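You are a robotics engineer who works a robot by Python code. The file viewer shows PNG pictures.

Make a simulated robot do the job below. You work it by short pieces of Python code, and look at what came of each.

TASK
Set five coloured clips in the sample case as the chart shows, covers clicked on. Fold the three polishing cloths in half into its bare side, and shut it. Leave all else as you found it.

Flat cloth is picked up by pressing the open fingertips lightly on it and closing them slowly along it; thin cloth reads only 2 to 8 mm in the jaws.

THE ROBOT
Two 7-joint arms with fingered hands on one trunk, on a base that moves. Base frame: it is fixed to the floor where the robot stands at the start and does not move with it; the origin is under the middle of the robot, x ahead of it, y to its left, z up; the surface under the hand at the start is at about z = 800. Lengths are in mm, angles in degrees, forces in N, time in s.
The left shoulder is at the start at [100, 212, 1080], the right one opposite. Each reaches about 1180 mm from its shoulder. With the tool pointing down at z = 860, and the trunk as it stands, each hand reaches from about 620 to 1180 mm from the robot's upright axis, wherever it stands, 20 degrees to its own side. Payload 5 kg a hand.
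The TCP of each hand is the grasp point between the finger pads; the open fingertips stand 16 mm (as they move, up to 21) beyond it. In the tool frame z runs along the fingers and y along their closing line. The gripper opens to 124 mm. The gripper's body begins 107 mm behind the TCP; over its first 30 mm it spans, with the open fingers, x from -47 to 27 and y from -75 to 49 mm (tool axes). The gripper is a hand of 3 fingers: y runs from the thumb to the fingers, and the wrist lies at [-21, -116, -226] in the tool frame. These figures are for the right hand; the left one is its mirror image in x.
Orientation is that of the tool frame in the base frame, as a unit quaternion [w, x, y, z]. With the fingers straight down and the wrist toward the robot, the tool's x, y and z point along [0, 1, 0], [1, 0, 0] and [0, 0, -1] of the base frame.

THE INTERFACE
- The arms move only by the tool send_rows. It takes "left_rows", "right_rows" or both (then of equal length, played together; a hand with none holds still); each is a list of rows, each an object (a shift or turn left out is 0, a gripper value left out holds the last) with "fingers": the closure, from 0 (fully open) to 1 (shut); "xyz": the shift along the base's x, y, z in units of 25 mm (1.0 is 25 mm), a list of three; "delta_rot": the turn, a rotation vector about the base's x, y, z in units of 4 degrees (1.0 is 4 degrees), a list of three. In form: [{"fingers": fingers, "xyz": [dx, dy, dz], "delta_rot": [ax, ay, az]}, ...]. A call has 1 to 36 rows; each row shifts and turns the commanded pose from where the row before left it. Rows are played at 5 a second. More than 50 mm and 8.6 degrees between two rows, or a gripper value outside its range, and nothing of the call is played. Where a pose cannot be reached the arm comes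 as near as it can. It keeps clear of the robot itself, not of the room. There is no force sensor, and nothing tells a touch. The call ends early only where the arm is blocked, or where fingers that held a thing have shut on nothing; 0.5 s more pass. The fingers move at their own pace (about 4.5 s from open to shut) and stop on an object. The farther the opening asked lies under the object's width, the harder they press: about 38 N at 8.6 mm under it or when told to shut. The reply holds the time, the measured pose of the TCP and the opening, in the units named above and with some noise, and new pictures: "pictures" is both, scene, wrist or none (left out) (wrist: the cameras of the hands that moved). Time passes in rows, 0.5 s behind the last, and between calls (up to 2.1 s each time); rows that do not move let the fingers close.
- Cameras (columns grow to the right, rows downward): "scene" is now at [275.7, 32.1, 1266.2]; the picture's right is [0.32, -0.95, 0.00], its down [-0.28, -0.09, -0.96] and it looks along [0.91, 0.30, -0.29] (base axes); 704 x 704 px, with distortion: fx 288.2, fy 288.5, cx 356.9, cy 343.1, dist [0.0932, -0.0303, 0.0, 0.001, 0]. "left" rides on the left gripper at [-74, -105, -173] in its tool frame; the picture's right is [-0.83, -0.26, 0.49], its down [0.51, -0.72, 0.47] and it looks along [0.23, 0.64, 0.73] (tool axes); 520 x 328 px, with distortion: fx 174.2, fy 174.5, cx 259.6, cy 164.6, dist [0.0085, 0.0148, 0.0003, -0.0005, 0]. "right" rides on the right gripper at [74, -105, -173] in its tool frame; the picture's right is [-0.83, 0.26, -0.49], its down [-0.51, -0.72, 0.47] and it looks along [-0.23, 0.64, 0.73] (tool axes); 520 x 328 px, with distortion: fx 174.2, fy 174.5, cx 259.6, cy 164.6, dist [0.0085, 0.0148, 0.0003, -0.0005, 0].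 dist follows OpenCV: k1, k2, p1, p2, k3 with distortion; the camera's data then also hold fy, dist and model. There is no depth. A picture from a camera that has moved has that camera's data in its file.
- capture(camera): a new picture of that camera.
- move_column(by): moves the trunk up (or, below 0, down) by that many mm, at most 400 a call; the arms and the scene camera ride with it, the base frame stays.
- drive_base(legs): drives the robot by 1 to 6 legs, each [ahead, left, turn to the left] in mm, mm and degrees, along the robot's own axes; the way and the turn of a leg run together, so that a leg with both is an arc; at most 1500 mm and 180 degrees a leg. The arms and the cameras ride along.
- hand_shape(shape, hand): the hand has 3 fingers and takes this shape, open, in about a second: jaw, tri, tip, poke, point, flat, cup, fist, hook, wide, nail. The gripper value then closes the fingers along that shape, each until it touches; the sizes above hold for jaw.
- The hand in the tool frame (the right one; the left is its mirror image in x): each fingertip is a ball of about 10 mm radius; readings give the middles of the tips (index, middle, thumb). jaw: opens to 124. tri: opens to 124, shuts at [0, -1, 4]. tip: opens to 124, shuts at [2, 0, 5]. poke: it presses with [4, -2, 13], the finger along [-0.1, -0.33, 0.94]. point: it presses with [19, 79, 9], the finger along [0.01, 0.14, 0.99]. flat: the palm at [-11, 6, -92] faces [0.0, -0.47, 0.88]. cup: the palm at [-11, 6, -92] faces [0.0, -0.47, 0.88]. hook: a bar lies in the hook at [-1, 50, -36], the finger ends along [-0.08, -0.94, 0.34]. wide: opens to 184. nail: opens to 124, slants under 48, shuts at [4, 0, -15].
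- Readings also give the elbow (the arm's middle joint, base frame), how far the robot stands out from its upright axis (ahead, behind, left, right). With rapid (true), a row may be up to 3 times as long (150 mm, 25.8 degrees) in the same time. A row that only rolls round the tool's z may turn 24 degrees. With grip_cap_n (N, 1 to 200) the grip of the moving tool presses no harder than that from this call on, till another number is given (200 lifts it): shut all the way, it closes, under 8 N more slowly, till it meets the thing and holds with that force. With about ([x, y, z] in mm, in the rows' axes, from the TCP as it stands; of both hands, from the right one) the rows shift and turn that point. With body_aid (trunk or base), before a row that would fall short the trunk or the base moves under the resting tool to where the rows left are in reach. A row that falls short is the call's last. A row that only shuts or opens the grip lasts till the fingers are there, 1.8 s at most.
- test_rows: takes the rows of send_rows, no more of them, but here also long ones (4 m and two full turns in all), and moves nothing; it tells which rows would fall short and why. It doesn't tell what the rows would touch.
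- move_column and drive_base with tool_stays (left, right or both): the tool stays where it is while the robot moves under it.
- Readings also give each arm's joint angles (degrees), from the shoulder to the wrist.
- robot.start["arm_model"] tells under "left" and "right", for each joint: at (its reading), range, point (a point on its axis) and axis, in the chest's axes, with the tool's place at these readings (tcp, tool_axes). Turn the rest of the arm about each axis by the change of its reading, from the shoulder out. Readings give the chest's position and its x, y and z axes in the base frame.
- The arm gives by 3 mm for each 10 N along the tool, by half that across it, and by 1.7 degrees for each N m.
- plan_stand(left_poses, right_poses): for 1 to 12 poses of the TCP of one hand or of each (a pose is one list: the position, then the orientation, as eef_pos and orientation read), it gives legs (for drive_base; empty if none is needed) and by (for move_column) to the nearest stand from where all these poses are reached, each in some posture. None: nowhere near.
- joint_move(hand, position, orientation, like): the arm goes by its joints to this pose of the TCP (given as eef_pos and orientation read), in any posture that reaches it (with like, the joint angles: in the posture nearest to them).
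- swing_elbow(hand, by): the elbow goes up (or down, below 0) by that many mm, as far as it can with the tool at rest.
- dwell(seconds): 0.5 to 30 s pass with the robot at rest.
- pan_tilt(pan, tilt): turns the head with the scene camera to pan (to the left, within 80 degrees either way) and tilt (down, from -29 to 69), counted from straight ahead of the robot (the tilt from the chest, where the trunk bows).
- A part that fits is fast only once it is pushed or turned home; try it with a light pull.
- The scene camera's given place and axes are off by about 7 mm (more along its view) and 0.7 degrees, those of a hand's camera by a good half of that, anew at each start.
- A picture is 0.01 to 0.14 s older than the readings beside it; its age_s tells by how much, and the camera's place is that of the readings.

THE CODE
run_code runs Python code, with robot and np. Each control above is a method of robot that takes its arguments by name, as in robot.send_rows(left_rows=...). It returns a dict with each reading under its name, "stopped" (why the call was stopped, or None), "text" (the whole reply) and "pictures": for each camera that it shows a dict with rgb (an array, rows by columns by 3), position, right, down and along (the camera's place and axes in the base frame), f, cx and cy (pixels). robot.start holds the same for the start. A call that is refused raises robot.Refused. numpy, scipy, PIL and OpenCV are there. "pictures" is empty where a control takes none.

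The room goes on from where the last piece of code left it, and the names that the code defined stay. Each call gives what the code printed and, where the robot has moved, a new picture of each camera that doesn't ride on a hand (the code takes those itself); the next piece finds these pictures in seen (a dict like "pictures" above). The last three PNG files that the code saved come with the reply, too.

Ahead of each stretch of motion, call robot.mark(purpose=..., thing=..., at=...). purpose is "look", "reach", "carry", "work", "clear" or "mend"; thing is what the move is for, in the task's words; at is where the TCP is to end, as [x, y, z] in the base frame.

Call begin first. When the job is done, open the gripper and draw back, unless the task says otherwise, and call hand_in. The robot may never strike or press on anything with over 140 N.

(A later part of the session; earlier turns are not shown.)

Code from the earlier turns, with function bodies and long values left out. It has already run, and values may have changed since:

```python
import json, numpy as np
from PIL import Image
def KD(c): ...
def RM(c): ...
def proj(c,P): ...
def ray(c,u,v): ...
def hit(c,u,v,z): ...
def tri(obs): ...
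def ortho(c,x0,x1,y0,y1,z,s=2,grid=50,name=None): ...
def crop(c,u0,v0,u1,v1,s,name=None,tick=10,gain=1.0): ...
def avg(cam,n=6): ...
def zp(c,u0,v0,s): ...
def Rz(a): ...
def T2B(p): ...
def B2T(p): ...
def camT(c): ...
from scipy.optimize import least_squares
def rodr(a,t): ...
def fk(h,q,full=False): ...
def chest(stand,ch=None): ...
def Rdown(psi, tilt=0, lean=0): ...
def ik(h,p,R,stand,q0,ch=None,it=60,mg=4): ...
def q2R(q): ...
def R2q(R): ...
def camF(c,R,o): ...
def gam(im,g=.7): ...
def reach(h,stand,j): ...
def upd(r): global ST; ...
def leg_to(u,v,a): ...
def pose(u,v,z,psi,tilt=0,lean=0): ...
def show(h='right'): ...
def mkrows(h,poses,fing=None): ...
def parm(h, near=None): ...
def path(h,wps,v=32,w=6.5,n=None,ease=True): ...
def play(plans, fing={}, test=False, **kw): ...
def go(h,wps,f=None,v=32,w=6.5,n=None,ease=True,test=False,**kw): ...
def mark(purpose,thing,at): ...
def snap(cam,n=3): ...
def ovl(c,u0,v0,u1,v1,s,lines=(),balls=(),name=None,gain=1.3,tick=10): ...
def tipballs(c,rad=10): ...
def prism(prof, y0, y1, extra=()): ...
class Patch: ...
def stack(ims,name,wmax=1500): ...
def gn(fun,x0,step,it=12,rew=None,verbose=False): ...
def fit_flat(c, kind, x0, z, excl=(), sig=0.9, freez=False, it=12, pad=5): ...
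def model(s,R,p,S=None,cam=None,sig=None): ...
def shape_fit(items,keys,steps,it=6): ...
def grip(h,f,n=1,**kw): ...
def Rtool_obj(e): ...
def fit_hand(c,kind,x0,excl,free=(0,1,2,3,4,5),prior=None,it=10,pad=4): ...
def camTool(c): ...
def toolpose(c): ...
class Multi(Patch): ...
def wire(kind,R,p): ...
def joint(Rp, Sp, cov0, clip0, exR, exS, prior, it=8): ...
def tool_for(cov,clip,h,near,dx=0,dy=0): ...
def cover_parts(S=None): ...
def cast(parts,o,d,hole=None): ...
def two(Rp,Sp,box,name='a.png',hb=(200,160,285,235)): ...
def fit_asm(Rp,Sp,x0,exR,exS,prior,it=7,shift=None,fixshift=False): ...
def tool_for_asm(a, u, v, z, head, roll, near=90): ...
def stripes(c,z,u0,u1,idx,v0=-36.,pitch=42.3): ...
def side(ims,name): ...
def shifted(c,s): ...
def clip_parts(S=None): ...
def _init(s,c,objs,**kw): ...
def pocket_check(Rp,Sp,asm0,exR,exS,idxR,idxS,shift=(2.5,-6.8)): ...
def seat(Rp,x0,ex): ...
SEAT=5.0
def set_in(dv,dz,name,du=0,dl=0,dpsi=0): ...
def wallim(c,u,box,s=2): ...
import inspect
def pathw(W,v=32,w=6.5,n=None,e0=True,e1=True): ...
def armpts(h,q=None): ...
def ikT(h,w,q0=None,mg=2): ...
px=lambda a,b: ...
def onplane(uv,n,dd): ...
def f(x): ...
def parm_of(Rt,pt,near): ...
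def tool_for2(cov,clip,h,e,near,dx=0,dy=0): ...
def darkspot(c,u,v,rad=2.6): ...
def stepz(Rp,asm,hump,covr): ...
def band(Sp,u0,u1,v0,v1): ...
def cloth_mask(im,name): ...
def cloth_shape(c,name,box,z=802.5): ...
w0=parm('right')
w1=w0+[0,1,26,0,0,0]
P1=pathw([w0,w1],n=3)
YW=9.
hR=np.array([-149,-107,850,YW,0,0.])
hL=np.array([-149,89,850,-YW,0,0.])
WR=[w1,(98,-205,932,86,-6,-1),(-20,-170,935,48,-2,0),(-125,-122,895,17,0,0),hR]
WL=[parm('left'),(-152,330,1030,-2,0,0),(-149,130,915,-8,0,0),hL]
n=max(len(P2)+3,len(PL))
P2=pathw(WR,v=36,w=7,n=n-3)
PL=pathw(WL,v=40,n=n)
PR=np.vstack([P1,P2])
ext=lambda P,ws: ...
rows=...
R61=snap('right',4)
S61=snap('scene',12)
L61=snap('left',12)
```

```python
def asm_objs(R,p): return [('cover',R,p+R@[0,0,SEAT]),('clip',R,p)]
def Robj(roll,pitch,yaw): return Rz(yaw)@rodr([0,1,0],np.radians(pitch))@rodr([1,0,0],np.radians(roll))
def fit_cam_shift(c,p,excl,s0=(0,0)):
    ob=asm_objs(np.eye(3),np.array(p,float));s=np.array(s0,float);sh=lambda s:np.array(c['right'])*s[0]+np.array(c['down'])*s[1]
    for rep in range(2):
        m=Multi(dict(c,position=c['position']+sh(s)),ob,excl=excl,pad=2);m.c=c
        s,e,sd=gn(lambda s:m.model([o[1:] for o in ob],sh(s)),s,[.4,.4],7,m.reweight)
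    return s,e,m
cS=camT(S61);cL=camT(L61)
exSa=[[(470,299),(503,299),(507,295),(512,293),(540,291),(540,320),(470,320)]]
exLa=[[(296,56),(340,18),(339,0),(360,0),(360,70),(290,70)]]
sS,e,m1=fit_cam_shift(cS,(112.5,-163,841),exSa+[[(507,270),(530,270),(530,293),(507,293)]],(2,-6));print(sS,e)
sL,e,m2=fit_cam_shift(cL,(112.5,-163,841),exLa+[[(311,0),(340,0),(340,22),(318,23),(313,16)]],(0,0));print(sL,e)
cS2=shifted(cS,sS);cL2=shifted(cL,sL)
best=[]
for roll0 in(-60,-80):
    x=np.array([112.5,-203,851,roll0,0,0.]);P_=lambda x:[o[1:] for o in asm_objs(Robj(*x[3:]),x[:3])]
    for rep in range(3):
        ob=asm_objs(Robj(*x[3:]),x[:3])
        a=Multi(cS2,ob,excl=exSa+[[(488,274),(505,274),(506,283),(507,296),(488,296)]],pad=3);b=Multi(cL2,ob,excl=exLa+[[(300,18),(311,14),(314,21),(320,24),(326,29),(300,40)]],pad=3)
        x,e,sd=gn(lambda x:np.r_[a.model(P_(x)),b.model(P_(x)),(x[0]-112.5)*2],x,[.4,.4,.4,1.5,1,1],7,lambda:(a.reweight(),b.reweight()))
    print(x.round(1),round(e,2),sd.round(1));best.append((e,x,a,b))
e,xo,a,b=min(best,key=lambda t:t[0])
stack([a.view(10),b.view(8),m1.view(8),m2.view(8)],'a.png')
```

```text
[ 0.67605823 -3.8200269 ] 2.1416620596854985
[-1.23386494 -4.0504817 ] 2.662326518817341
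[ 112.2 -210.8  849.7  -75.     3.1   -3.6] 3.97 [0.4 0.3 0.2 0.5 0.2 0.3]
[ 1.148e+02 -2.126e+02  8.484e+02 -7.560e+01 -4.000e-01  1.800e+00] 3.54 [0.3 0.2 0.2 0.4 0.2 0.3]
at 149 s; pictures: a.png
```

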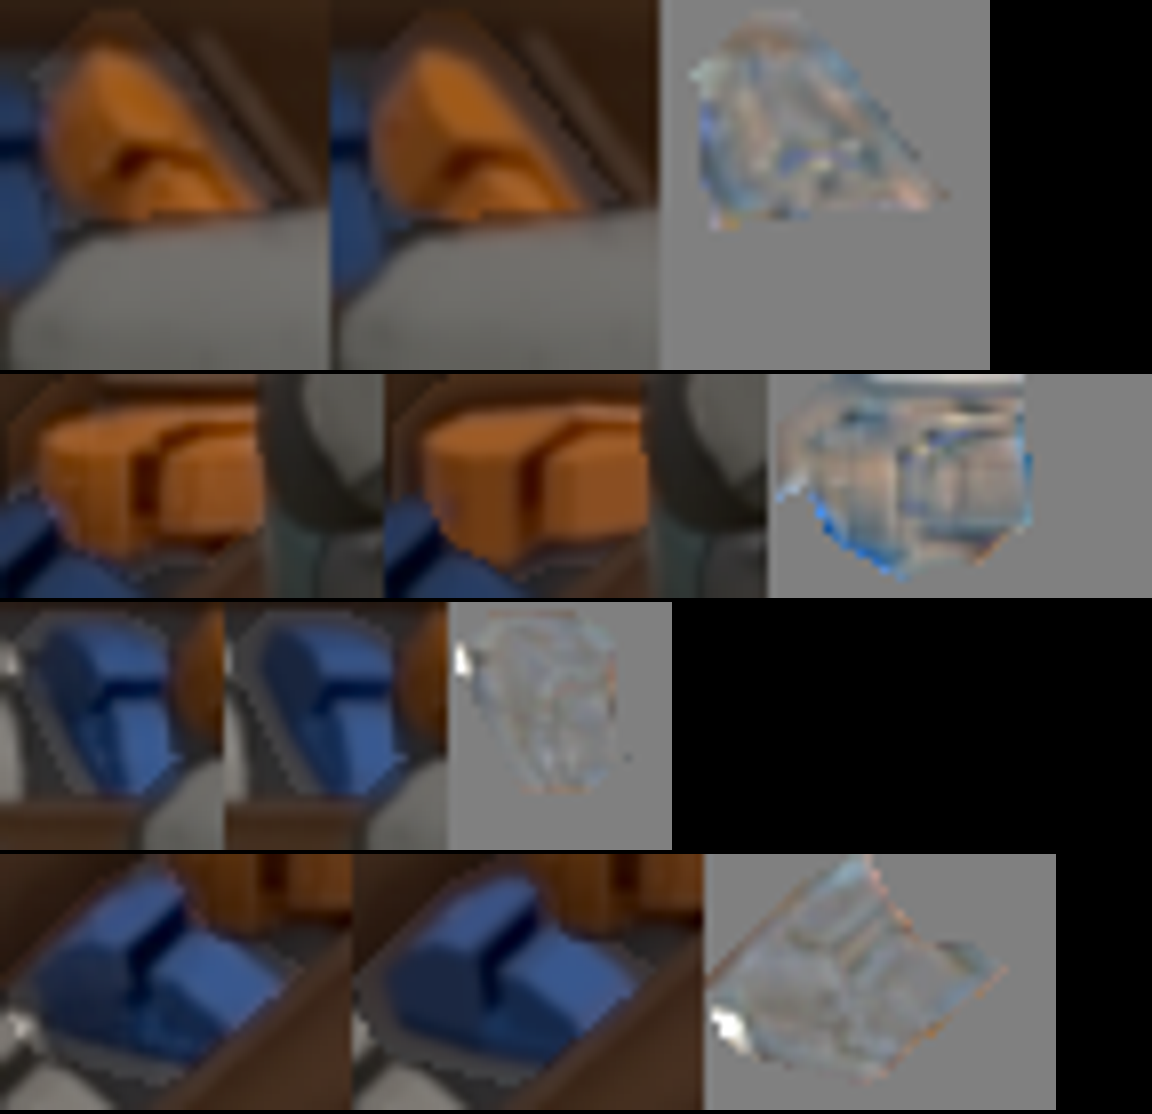

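```python
def tipT(w,tip):
    p,R=pose(*w);return B2T(p+R@np.array(tip,float))
TH0=np.array([-0.5,-31.7,3.4])
def w_for_tip(q,ori,tip):
    w=np.r_[0,0,0,ori];return np.r_[np.array(q,float)-tipT(w,tip),ori]
ORI=(90,-25,-8)
wH=w_for_tip((103,-218,884),ORI,TH0);print(wH.round(1))
w0=parm('right')
P=pathw([w0,(-125,-122,900,18,-2,0),(-20,-168,945,52,-12,-4),(88,-190,938,85,-23,-8),wH],v=36,w=7.2)
print(len(P));play({'right':np.vstack([P,[w_for_tip((103,-232,858),ORI,TH0)]])},test=True)
q,e,p=ikT('right',wH);print(q.round(0),p[3:].round(0))
mark('mend','orange clip',wH)
r=play({'right':P})
R62=snap('right',6);S62=snap('scene',8);L62=snap('left',8)
side([crop(R62,180,140,320,280,6,gain=1.7),crop(S62,490,255,555,305,12,gain=1.8)],'a.png')
crop(L62,275,0,375,60,10,'b.png',gain=1.8)
```

```text
[ 102.  -190.7  900.4   90.   -25.    -8. ]
15
16 rows: every row is in reach
right fingertips at the last pose, as now bent (base frame): [[844.0, 312.0, 883.0], [867.0, 316.0, 886.0], [863.0, 257.0, 859.0]]
[102.  45. -40.  56. 118. -88. -80.] [[-341. -381.  961.]
 [-198. -405.  979.]
 [  92. -391. 1056.]
 [  98. -343. 1031.]]
right at [ 101.3 -191.9  901.5] psi 90.0 meas-cmd [-0.7 -1.2  1.1] [-0. -0.  0.] grip 43.3 [[7.6, 31.1, 5.1], [-15.0, 30.8, 4.2], [-1.0, -31.7, 3.4]] q [118.4, 51.5, -77.2, 55.8, 143.5, -78.4, -89.1] t 152.3
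at 152 s; pictures: scene, a.png, b.png
```

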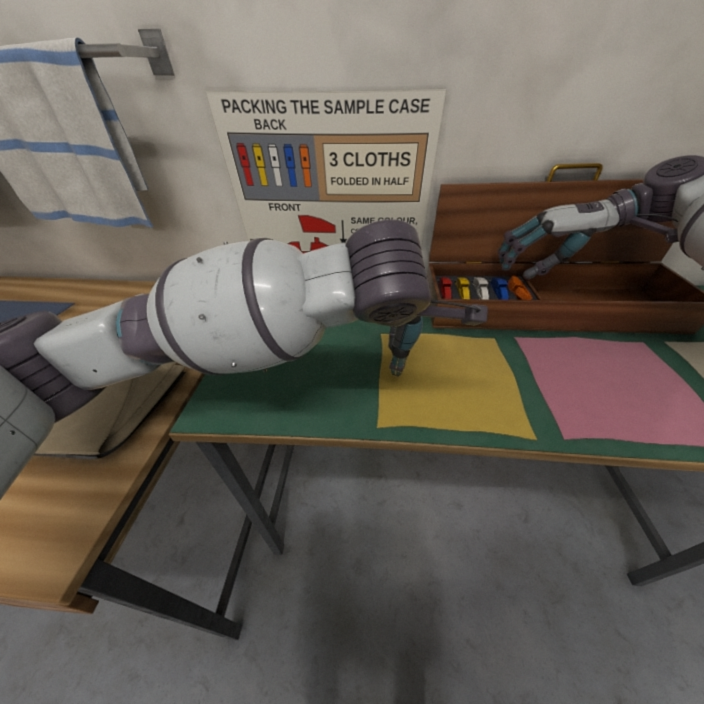

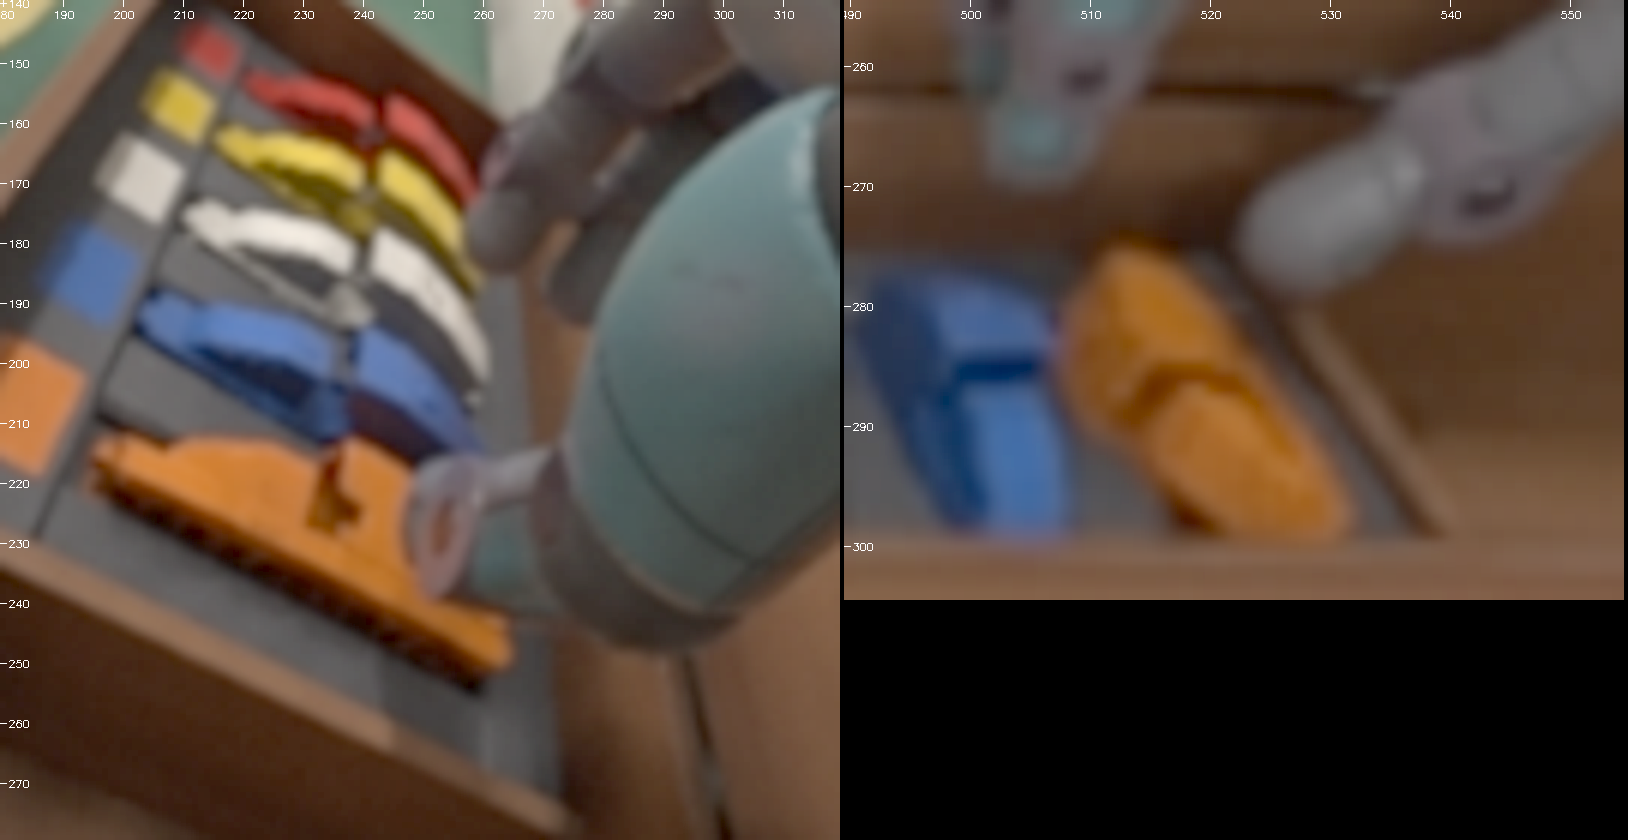

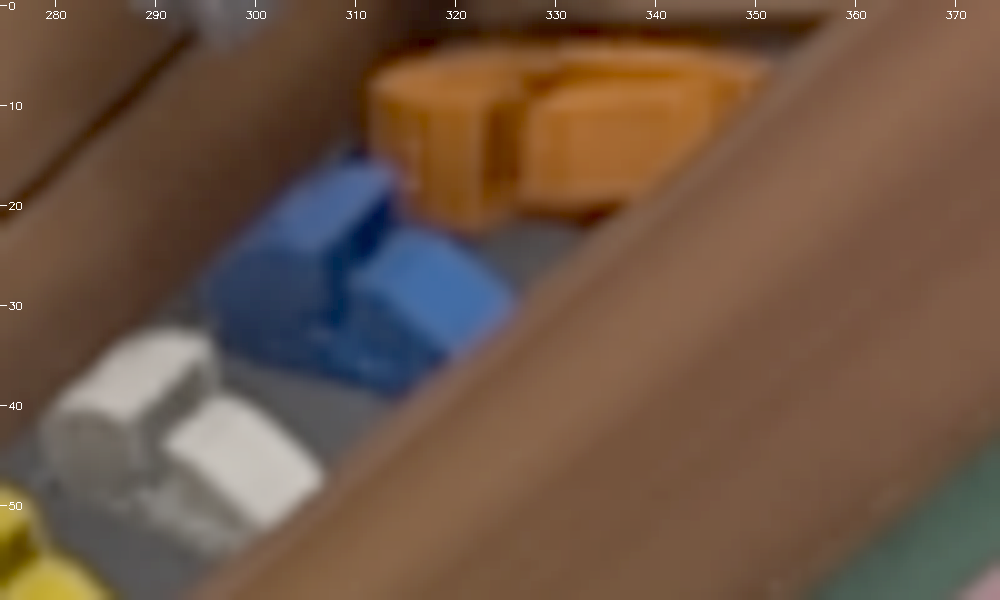

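```python
cR=camT(R62);cS=camT(S62)
exRa=[[(246,224),(250,216),(258,214),(272,212),(290,212),(290,250),(268,244),(254,241),(248,236)]]
exSb=[[(470,299),(545,299),(545,320),(470,320)],[(521,266),(545,262),(545,281),(524,281)]]
# blue clip as seen by the hand camera gives the scene shift
xb_=np.array([112.5,-163,841,0,0,0.])
P_=lambda x:[o[1:] for o in asm_objs(Robj(*x[3:6]),x[:3])]
m=Multi(cR,asm_objs(np.eye(3),xb_[:3]),excl=exRa+[[(205,212),(260,213),(260,240),(195,240)]],pad=2)
y,e,sd=gn(lambda y:m.model(P_(np.r_[y[:2],841,0,0,y[2]])),[112.5,-163,0],[.4,.4,.6],8,m.reweight);print('blue',y.round(1),e)
sS,e,m1=fit_cam_shift(cS,(y[0],y[1],841),exSb+[[(507,270),(535,270),(535,299),(509,299)]],(1,-4));print('shift',sS,e)
cS2=shifted(cS,sS);x=np.array([113,-212,849.5,-75.5,0,0.])
for rep in range(2):
    ob=asm_objs(Robj(*x[3:]),x[:3])
    a=Multi(cS2,ob,excl=exSb+[[(488,274),(505,274),(506,283),(508,299),(488,299)]],pad=3);b=Multi(cR,ob,excl=exRa+[[(200,186),(262,195),(262,215),(245,213),(238,211),(222,210),(200,200)]],pad=3)
    x,e,sd=gn(lambda x:np.r_[a.model(P_(x)),b.model(P_(x))],x,[.4,.4,.4,1.5,1,1],7,lambda:(a.reweight(),b.reweight()))
print('orange',x.round(1),round(e,2),sd.round(1));xo=x
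Ro=Robj(*x[3:]);
for nm,q in(('A',[-10,9.9,0]),('B',[-10,-9.9,0]),('C',[-10,-10.3,25.7]),('D',[-10,10.3,25.7])): print(nm,(x[:3]+Ro@q).round(1))
stack([a.view(9),b.view(6)],'a.png')
tp,tR=toolpose(R62);tips=[B2T(tp+tR@t) for t in R62['tips']];print(np.round(tips,1))
side([ovl(cS2,495,255,550,305,14,balls=[(t,10) for t in tips],gain=1.8),ovl(cR,225,165,295,255,8,balls=[(t,10) for t in tips],gain=1.8)],'b.png')
Image.fromarray(gam(ortho(cR,20,180,-250,-150,845.5,s=7,grid=10),.6)).save('c.png')
```

```text
blue [ 112.5 -160.6    2.7] 3.7197548659617032
shift [-1.85684569 -3.81360716] 2.1609354398539518
orange [ 1.131e+02 -2.103e+02  8.485e+02 -6.160e+01 -3.000e-01  5.000e-01] 4.28 [0.1 0.1 0.1 0.3 0.2 0.2]
A [ 103.1 -205.7  839.7]
B [ 103.1 -215.1  857.1]
C [ 102.9 -192.7  869.7]
D [ 102.9 -182.9  851.6]
[[  95.3 -160.3  909.3]
 [ 117.5 -162.3  912.9]
 [ 103.6 -218.4  885.3]]
at 152 s; pictures: a.png, b.png, c.png
```

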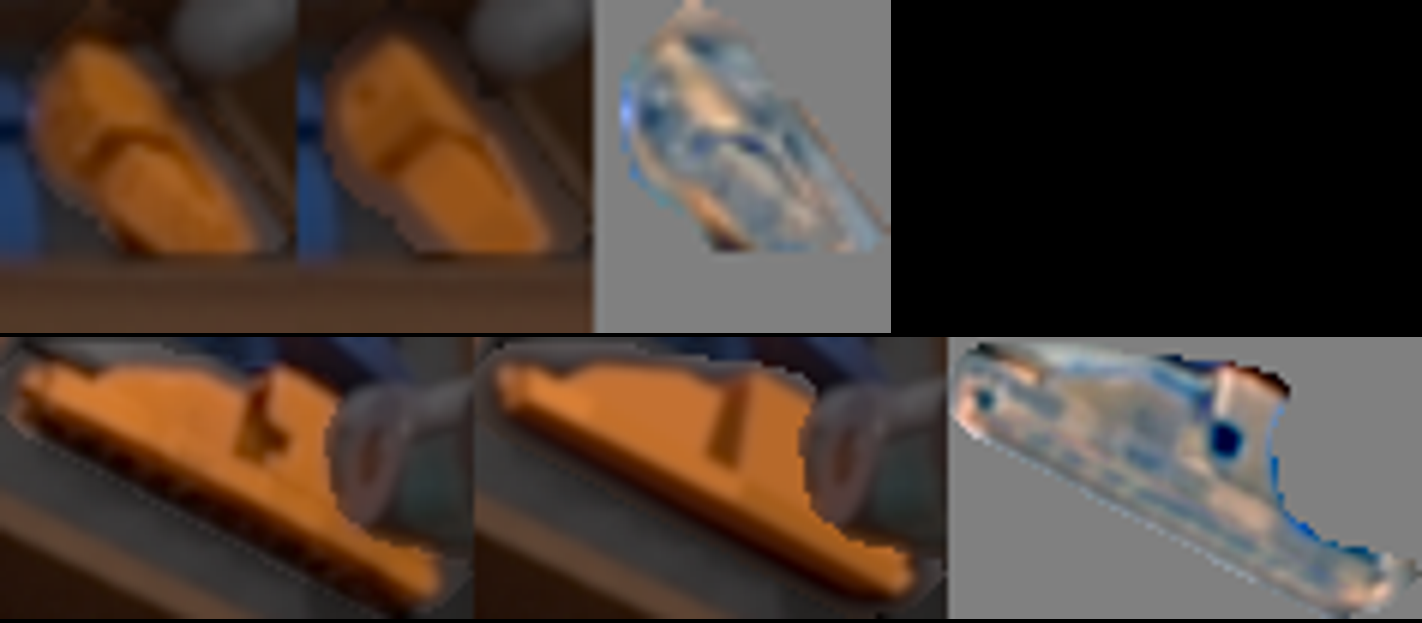

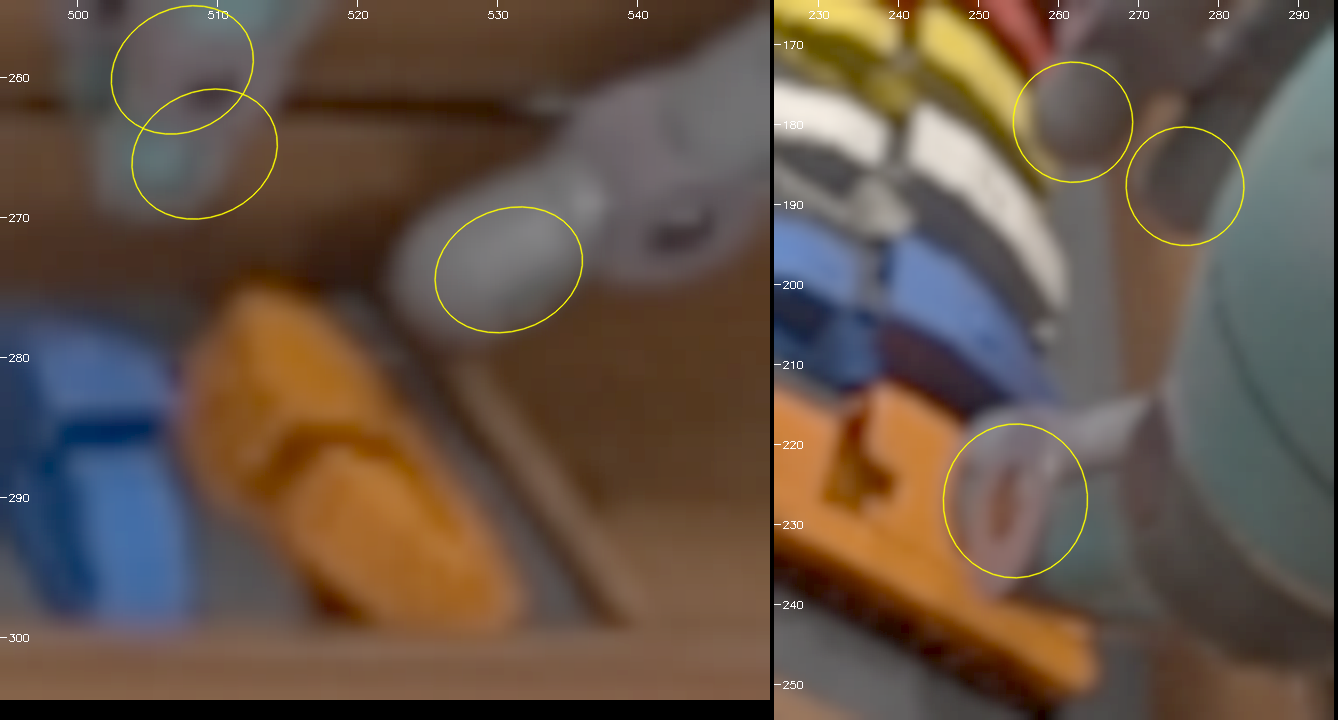

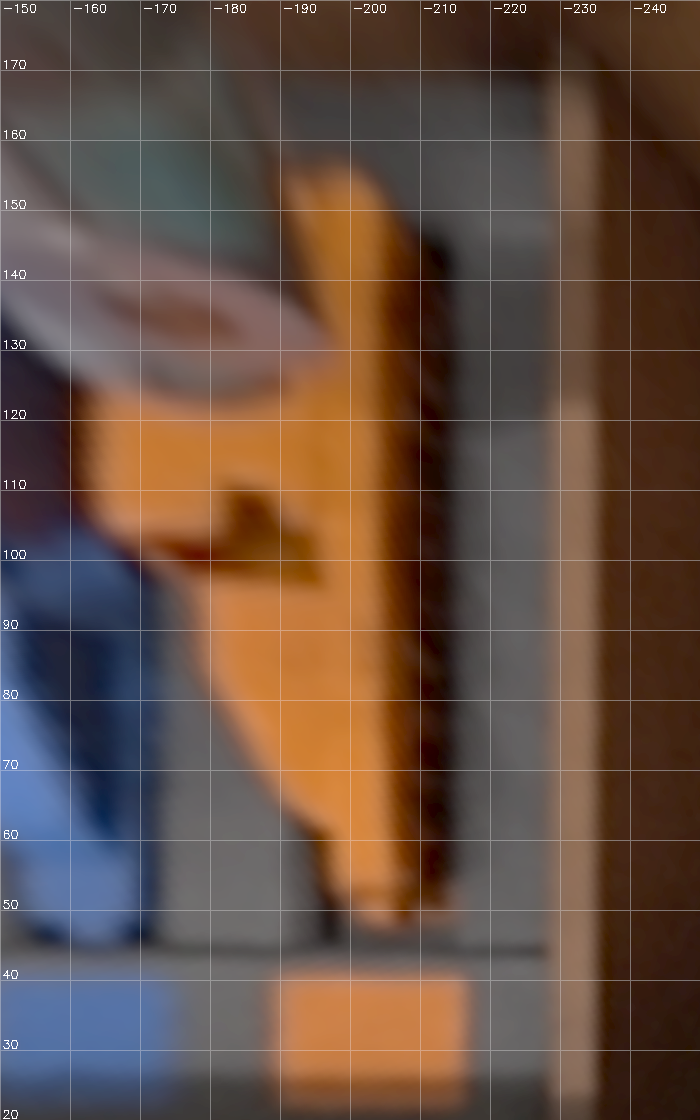

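```python
obs=[(tips[2],(527.8,274.8)),(tips[0],(506.0,265.2))]
s=least_squares(lambda s:np.concatenate([proj(shifted(cS,s),p)[0]-q for p,q in obs]),[0,0]);print('shift by tips',s.x.round(1),s.fun.round(1))
cS2=shifted(cS,s.x)
sL0=None
res=[]
for r0 in(-76,-64):
    x=np.array([113,-214,848,r0,0,0.])
    for rep in range(3):
        ob=asm_objs(Robj(*x[3:]),x[:3])
        a=Multi(cS2,ob,excl=exSb+[[(488,274),(505,274),(506,283),(508,299),(488,299)]],pad=3);b=Multi(cR,ob,excl=exRa+[[(200,186),(262,195),(262,214),(245,212),(238,210.5),(222,209.5),(200,200)],[(230,219),(239,219),(240,228),(230,229)]],pad=3)
        x,e,sd=gn(lambda x:np.r_[a.model(P_(x)),b.model(P_(x))],x,[.4,.4,.4,1.5,1,1],6,lambda:(a.reweight(),b.reweight()))
    print('orange',x.round(1),round(e,2),sd.round(1));res.append((e,x,a,b))
e,xo,a,b=min(res,key=lambda t:t[0]);Ro=Robj(*xo[3:])
for nm,q in(('A',[-10,9.9,0]),('B',[-10,-9.9,0]),('C',[-10,-10.3,25.7]),('D',[-10,10.3,25.7])): print(nm,(xo[:3]+Ro@q).round(1))
stack([a.view(9),b.view(6)],'a.png')
# blue clip in the same frame
y=np.array([112.5,-165,839,0])
for rep in range(2):
    ob=asm_objs(Robj(0,0,y[3]),y[:3]);a=Multi(cS2,ob,excl=exSb+[[(507,270),(535,270),(535,299),(509,299)]],pad=2);b=Multi(cR,ob,excl=exRa+[[(205,212),(260,213),(260,240),(195,240)]],pad=2)
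    Q_=lambda y:P_(np.r_[y[:3],0,0,y[3]]);y,e,sd=gn(lambda y:np.r_[a.model(Q_(y)),b.model(Q_(y))],y,[.4,.4,.4,.6],6,lambda:(a.reweight(),b.reweight()))
print('blue',y.round(1),round(e,2))
Wo=wire('clip',Ro,xo[:3])+wire('cover',Ro,xo[:3]+Ro@[0,0,5])
side([ovl(cS2,495,255,550,305,14,lines=Wo,balls=[(t,10) for t in tips],gain=1.8),ovl(cR,190,195,275,265,10,lines=Wo,gain=1.8)],'b.png')
```

```text
shift by tips [ 4.7 -4.5] [-0.  -0.7  0.   0.7]
orange [ 1.111e+02 -2.133e+02  8.511e+02 -6.370e+01  4.000e-01  1.400e+00] 4.13 [0.1 0.1 0.1 0.3 0.2 0.2]
orange [ 1.111e+02 -2.135e+02  8.512e+02 -6.390e+01  4.000e-01  1.200e+00] 4.15 [0.1 0.1 0.1 0.3 0.2 0.2]
A [ 100.9 -209.2  842.3]
B [ 101.3 -217.9  860. ]
C [ 100.8 -195.1  871.8]
D [ 100.4 -186.   853.3]
blue [ 111.3 -164.2  843.5    2.2] 3.47
at 152 s; pictures: a.png, b.png
```

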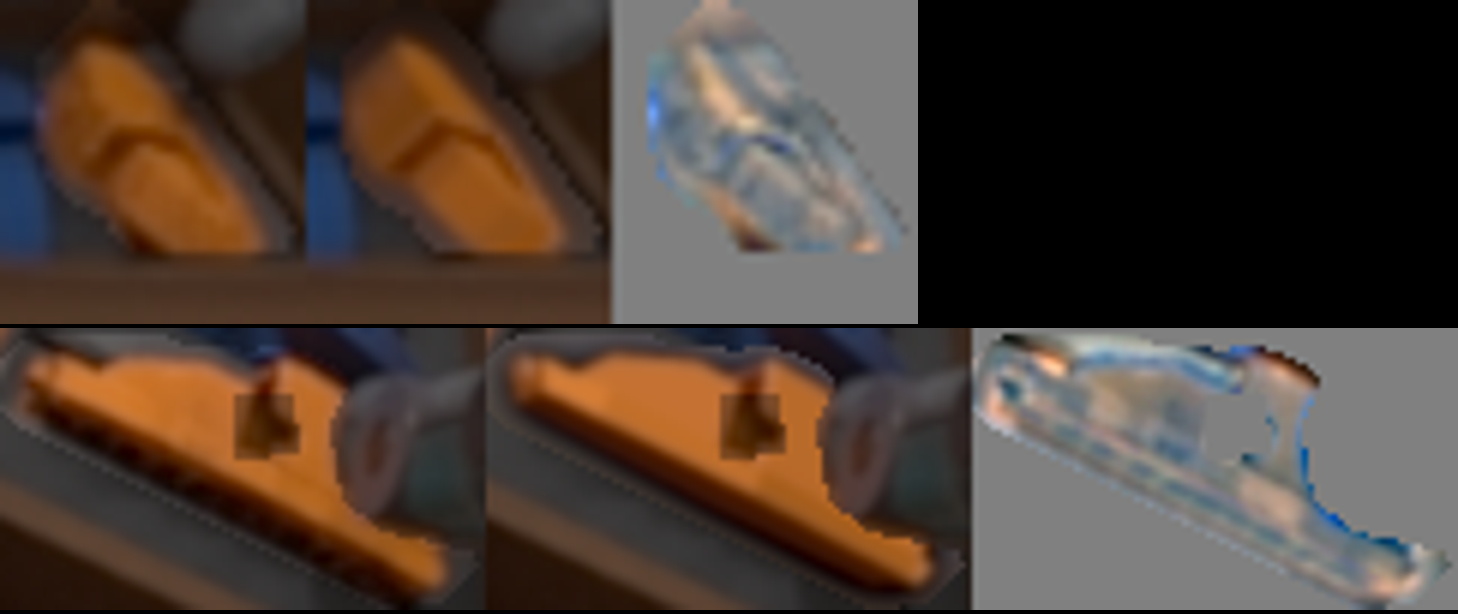

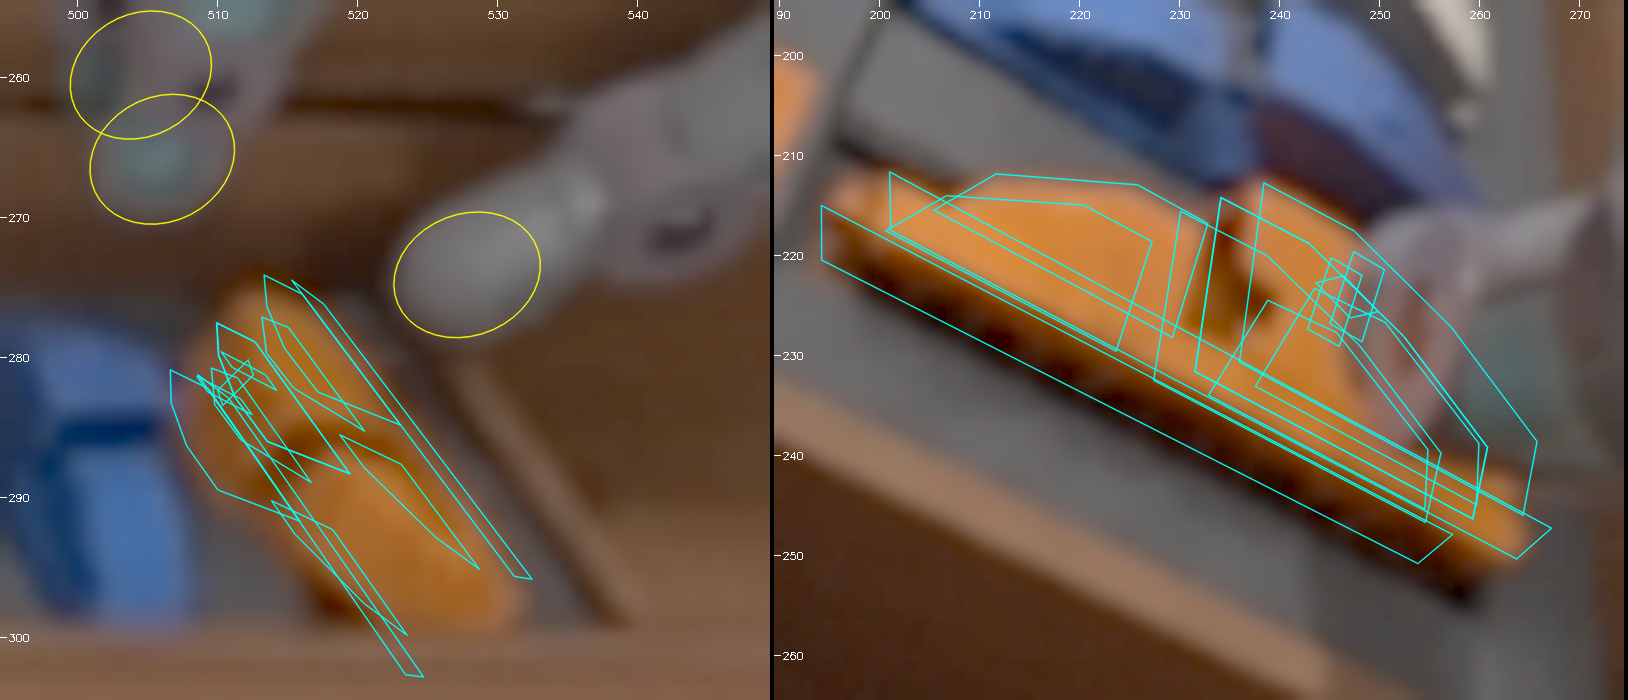

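```python
Q0=np.array(tips[2]);W0=parm('right')
def wq(v,z,u=None): return W0+np.r_[0 if u is None else u-Q0[0],v-Q0[1],z-Q0[2],0,0,0]
def look(name):
    Rp=snap('right',5);Sp=snap('scene',8);tp,tR=toolpose(Rp);print('thumb',B2T(tp+tR@Rp['tips'][2]).round(1))
    side([crop(Rp,185,165,295,270,7,gain=1.7),crop(Sp,492,260,550,305,14,gain=1.8)],name);return Rp,Sp
mark('mend','orange clip',wq(-227,867))
r=play({'right':np.array([wq(-220.5,879),wq(-221.2,873.5),wq(-221.3,869.8),wq(-223.8,868.5),wq(-226.5,867.2)])})
R63,S63=look('a.png')
```

```text
right at [ 101.6 -200.5  883.1] psi 89.9 meas-cmd [-0.5 -1.8  0.9] [-0.1  0.1  0.1] grip 43.3 [[7.6, 31.1, 5.1], [-15.0, 30.8, 4.2], [-1.0, -31.7, 3.4]] q [116.7, 51.5, -76.4, 54.7, 143.3, -78.8, -90.7] t 153.7
thumb [ 103.5 -227.   866.9]
at 154 s; pictures: scene, a.png
```

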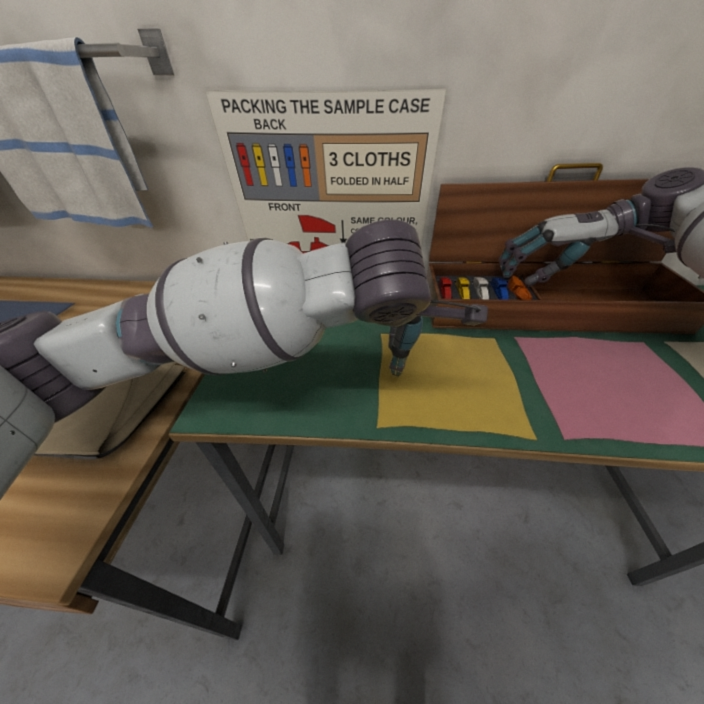

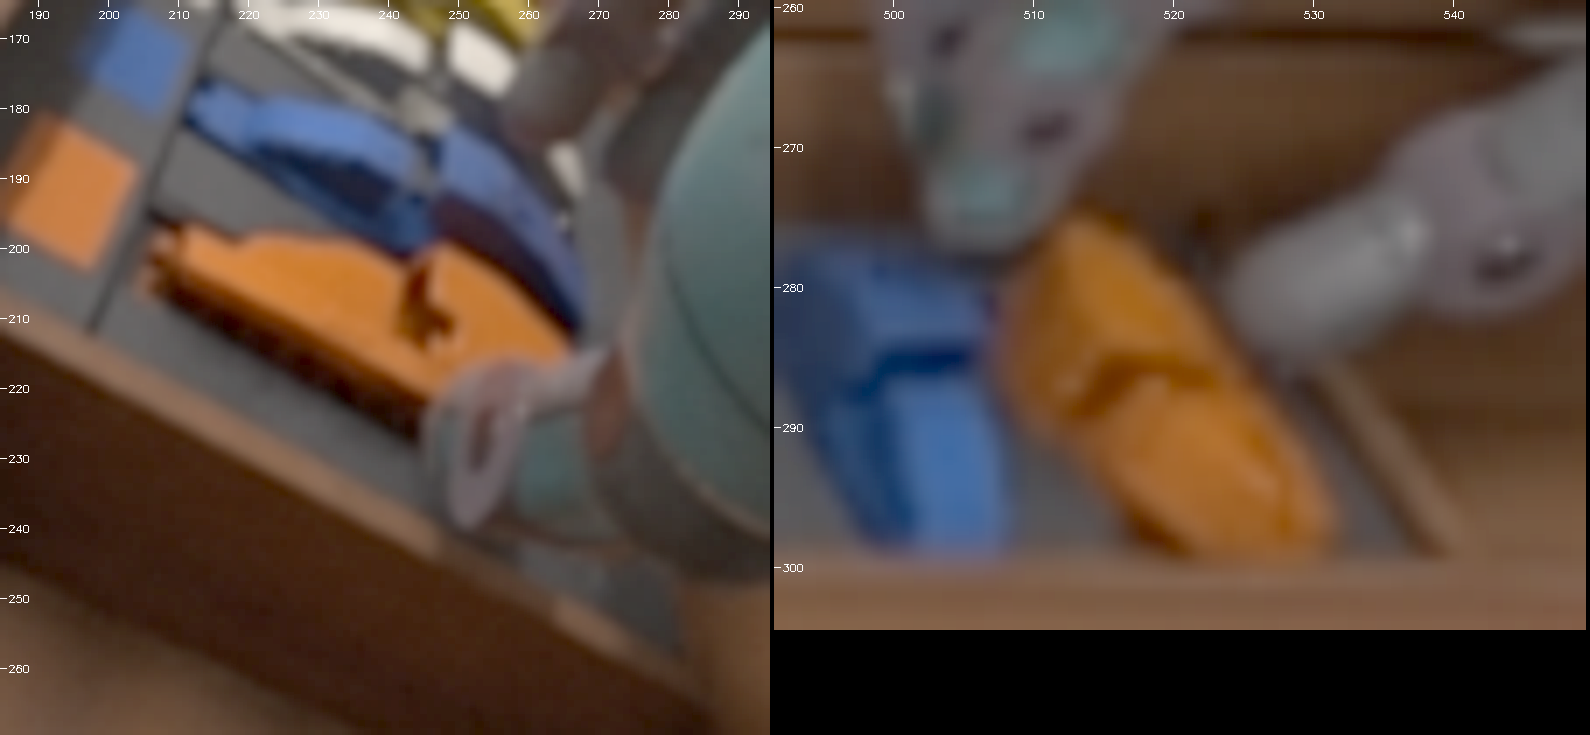

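```python
mark('mend','orange clip',wq(-218,866))
r=play({'right':np.array([wq(-224,871.5),wq(-218.5,872.5),wq(-218,869),wq(-218,866)])})
R64,S64=look('a.png')
```

```text
right at [ 100.9 -193.7  887.2] psi 89.9 meas-cmd [-1.1 -3.5  6.2] [0.3 0.  0. ] grip 42.6 [[7.6, 31.1, 5.1], [-15.0, 30.8, 4.2], [0.4, -29.9, 2.5]] q [116.8, 51.4, -76.1, 55.7, 142.5, -78.2, -89.7] t 155.0
thumb [ 101.5 -219.2  872.7]
at 155 s; pictures: scene, a.png
```

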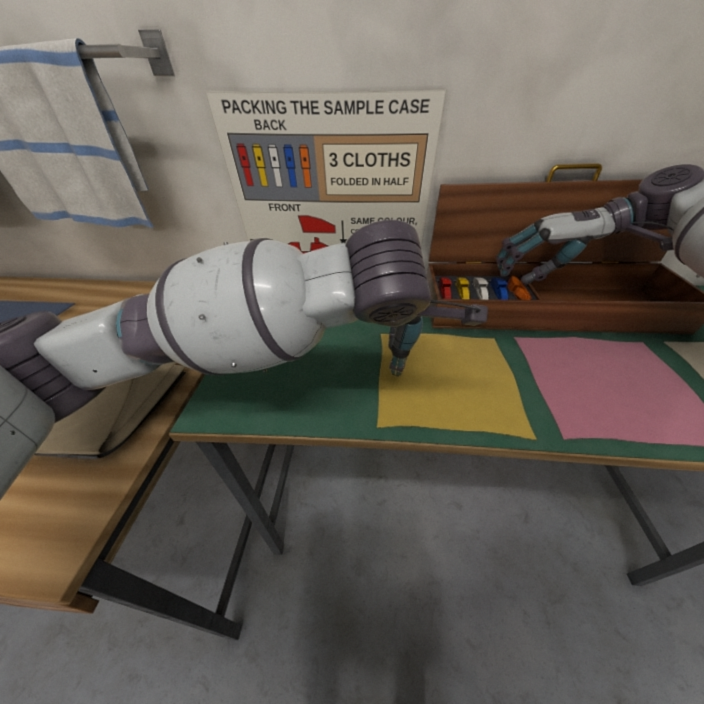

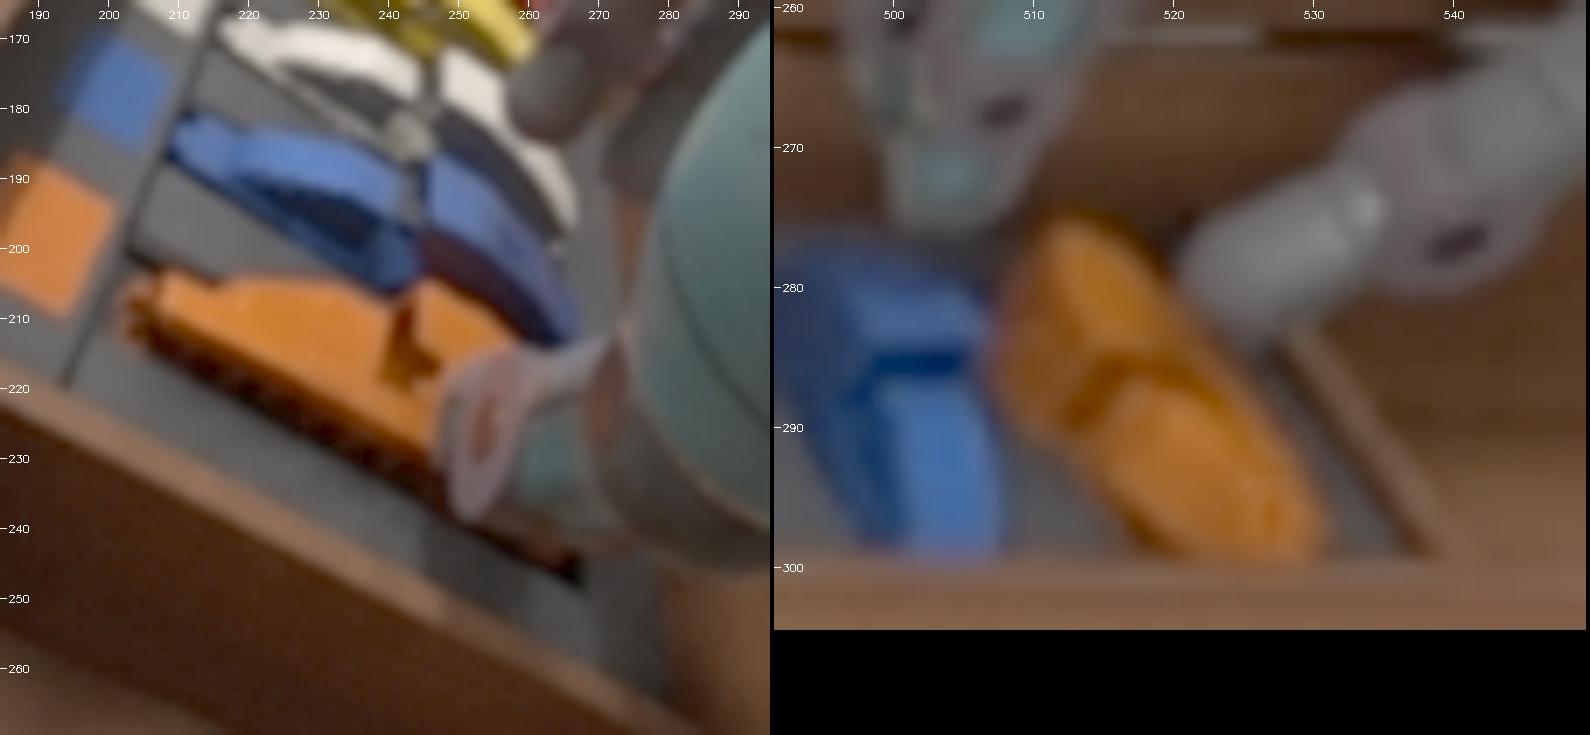

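```python
mark('mend','orange clip',wq(-228,866))
r=play({'right':np.array([wq(-220.3,866.8),wq(-222.8,866.3),wq(-225.2,865.2),wq(-227.2,864.0)])})
R65,S65=look('a.png')
```

```text
right at [ 101.3 -201.3  880.3] psi 89.9 meas-cmd [-0.7 -1.9  1.3] [-0.1  0.1  0.1] grip 45.6 [[7.6, 31.1, 5.1], [-15.0, 30.8, 4.2], [0.8, -34.0, 2.9]] q [116.1, 51.4, -75.6, 54.6, 142.8, -79.0, -90.7] t 156.2
thumb [ 101.5 -229.9  863.3]
at 156 s; pictures: scene, a.png
```

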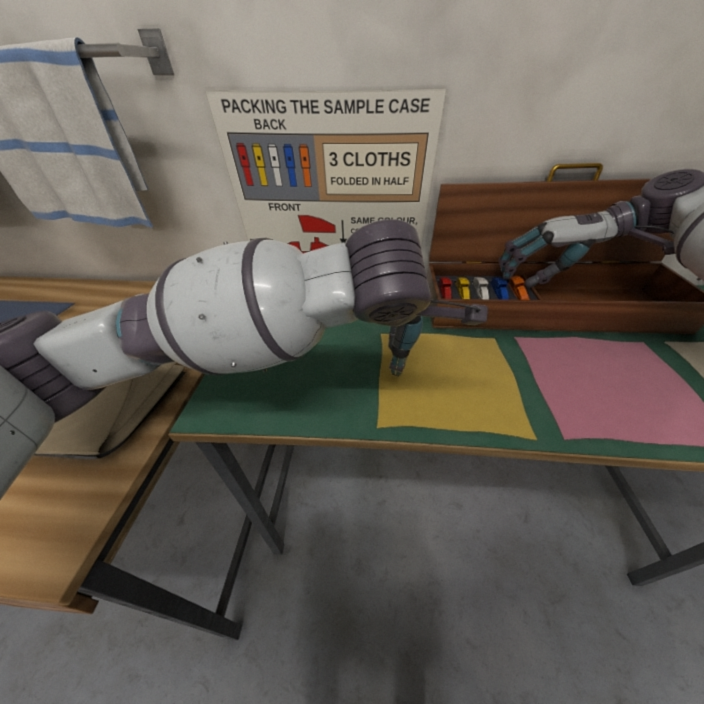

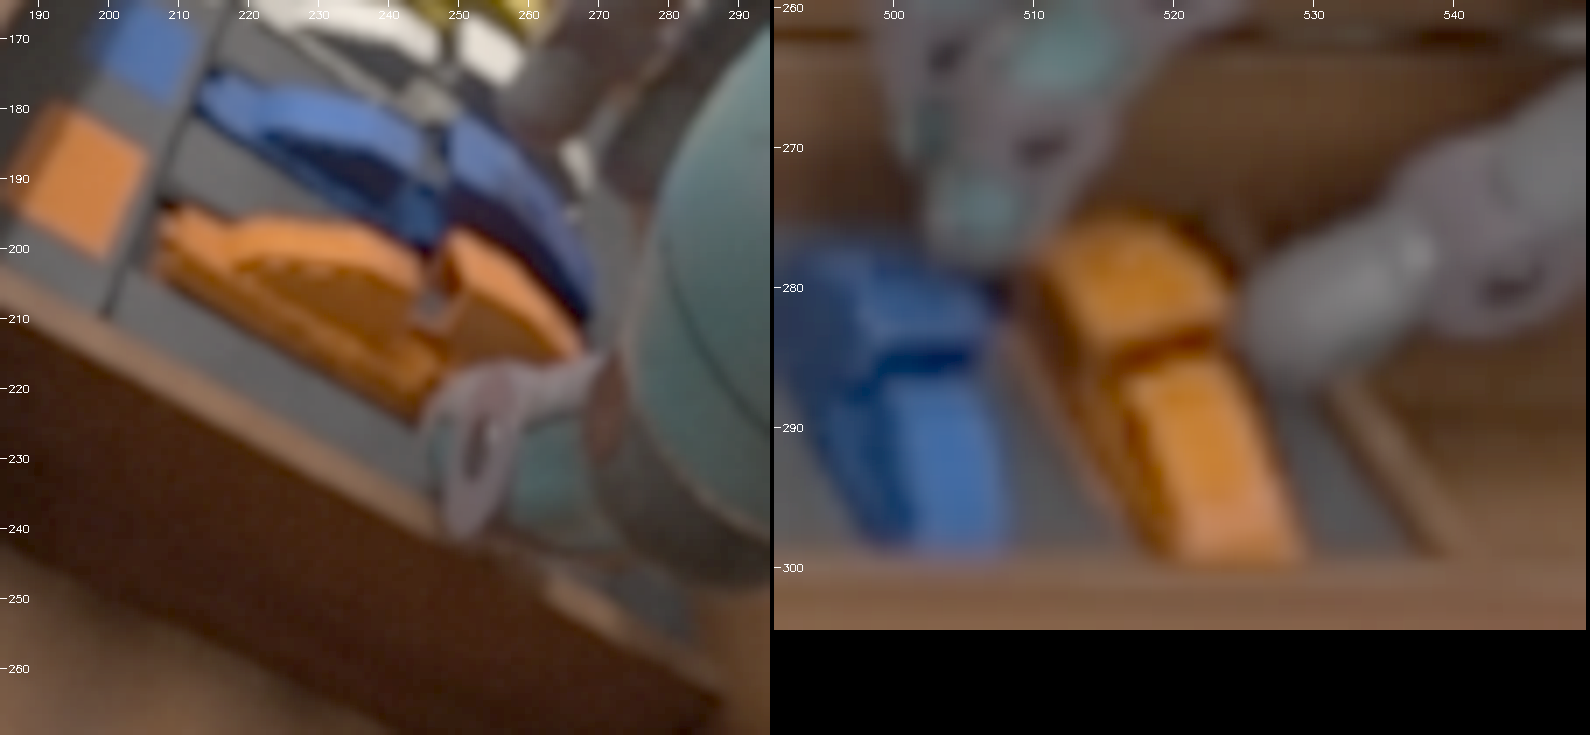

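```python
def fit_pocket_clip(Rp,Sp,x0,exR,exS,shift=(4.7,-4.5),reps=2):
    cR=camT(Rp);cS2=shifted(camT(Sp),shift);x=np.array(x0,float)
    for rep in range(reps):
        ob=asm_objs(Robj(*x[3:]),x[:3]);a=Multi(cS2,ob,excl=exS,pad=3);b=Multi(cR,ob,excl=exR,pad=3)
        x,e,sd=gn(lambda x:np.r_[a.model(P_(x)),b.model(P_(x))],x,[.4,.4,.4,1.5,1,1],7,lambda:(a.reweight(),b.reweight()))
    print(x.round(1),round(e,2),sd.round(1));return x,a,b
exR65=[[(243,228),(247,219),(256,215.5),(272,214),(290,212),(290,250),(246,244)],[(208,170),(270,175),(271,208),(262,203),(252,196),(246,199),(236,194),(222,193),(208,186)]]
exS65=[[(470,299.5),(545,299.5),(545,320),(470,320)],[(524.5,274),(545,268),(545,288),(526,288)],[(488,260),(516,260),(511,275),(507,280),(507.5,299),(488,299)]]
xo,a,b=fit_pocket_clip(R65,S65,(111,-208,845,-18,0,0),exR65,exS65)
stack([a.view(9),b.view(6)],'a.png');Ro=Robj(*xo[3:])
for nm,q in(('A',[-10,9.9,0]),('B',[-10,-9.9,0]),('C',[-10,-10.3,25.7]),('D',[-10,10.3,25.7])): print(nm,(xo[:3]+Ro@q).round(1))
y,a,b=fit_pocket_clip(R65,S65,(111.3,-164,843,0,0,0),[[(205,192),(222,195),(247,200),(254,198),(270,215),(270,240),(200,240)],[(255,150),(290,150),(290,200),(270,200),(266,188),(257,182)]],[exS65[0],[(500,260),(516,260),(512,277),(503,279),(500,272)],[(508,274),(535,274),(535,299),(509,299)]])
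Image.fromarray(gam(ortho(camT(R65),20,180,-250,-150,847.5,s=7,grid=10),.6)).save('c.png')
```

```text
[ 112.2 -207.2  847.1  -16.5   -1.     2.1] 3.8 [0.1 0.1 0.1 0.2 0.1 0.2]
A [ 101.9 -198.1  844.1]
B [ 102.5 -217.1  849.7]
C [ 101.8 -210.2  874.5]
D [ 101.2 -190.4  868.6]
[ 110.5 -165.2  843.7   -1.5   -1.4    2.1] 3.75 [0.1 0.3 0.2 0.5 0.2 0.3]
at 156 s; pictures: a.png, c.png
```

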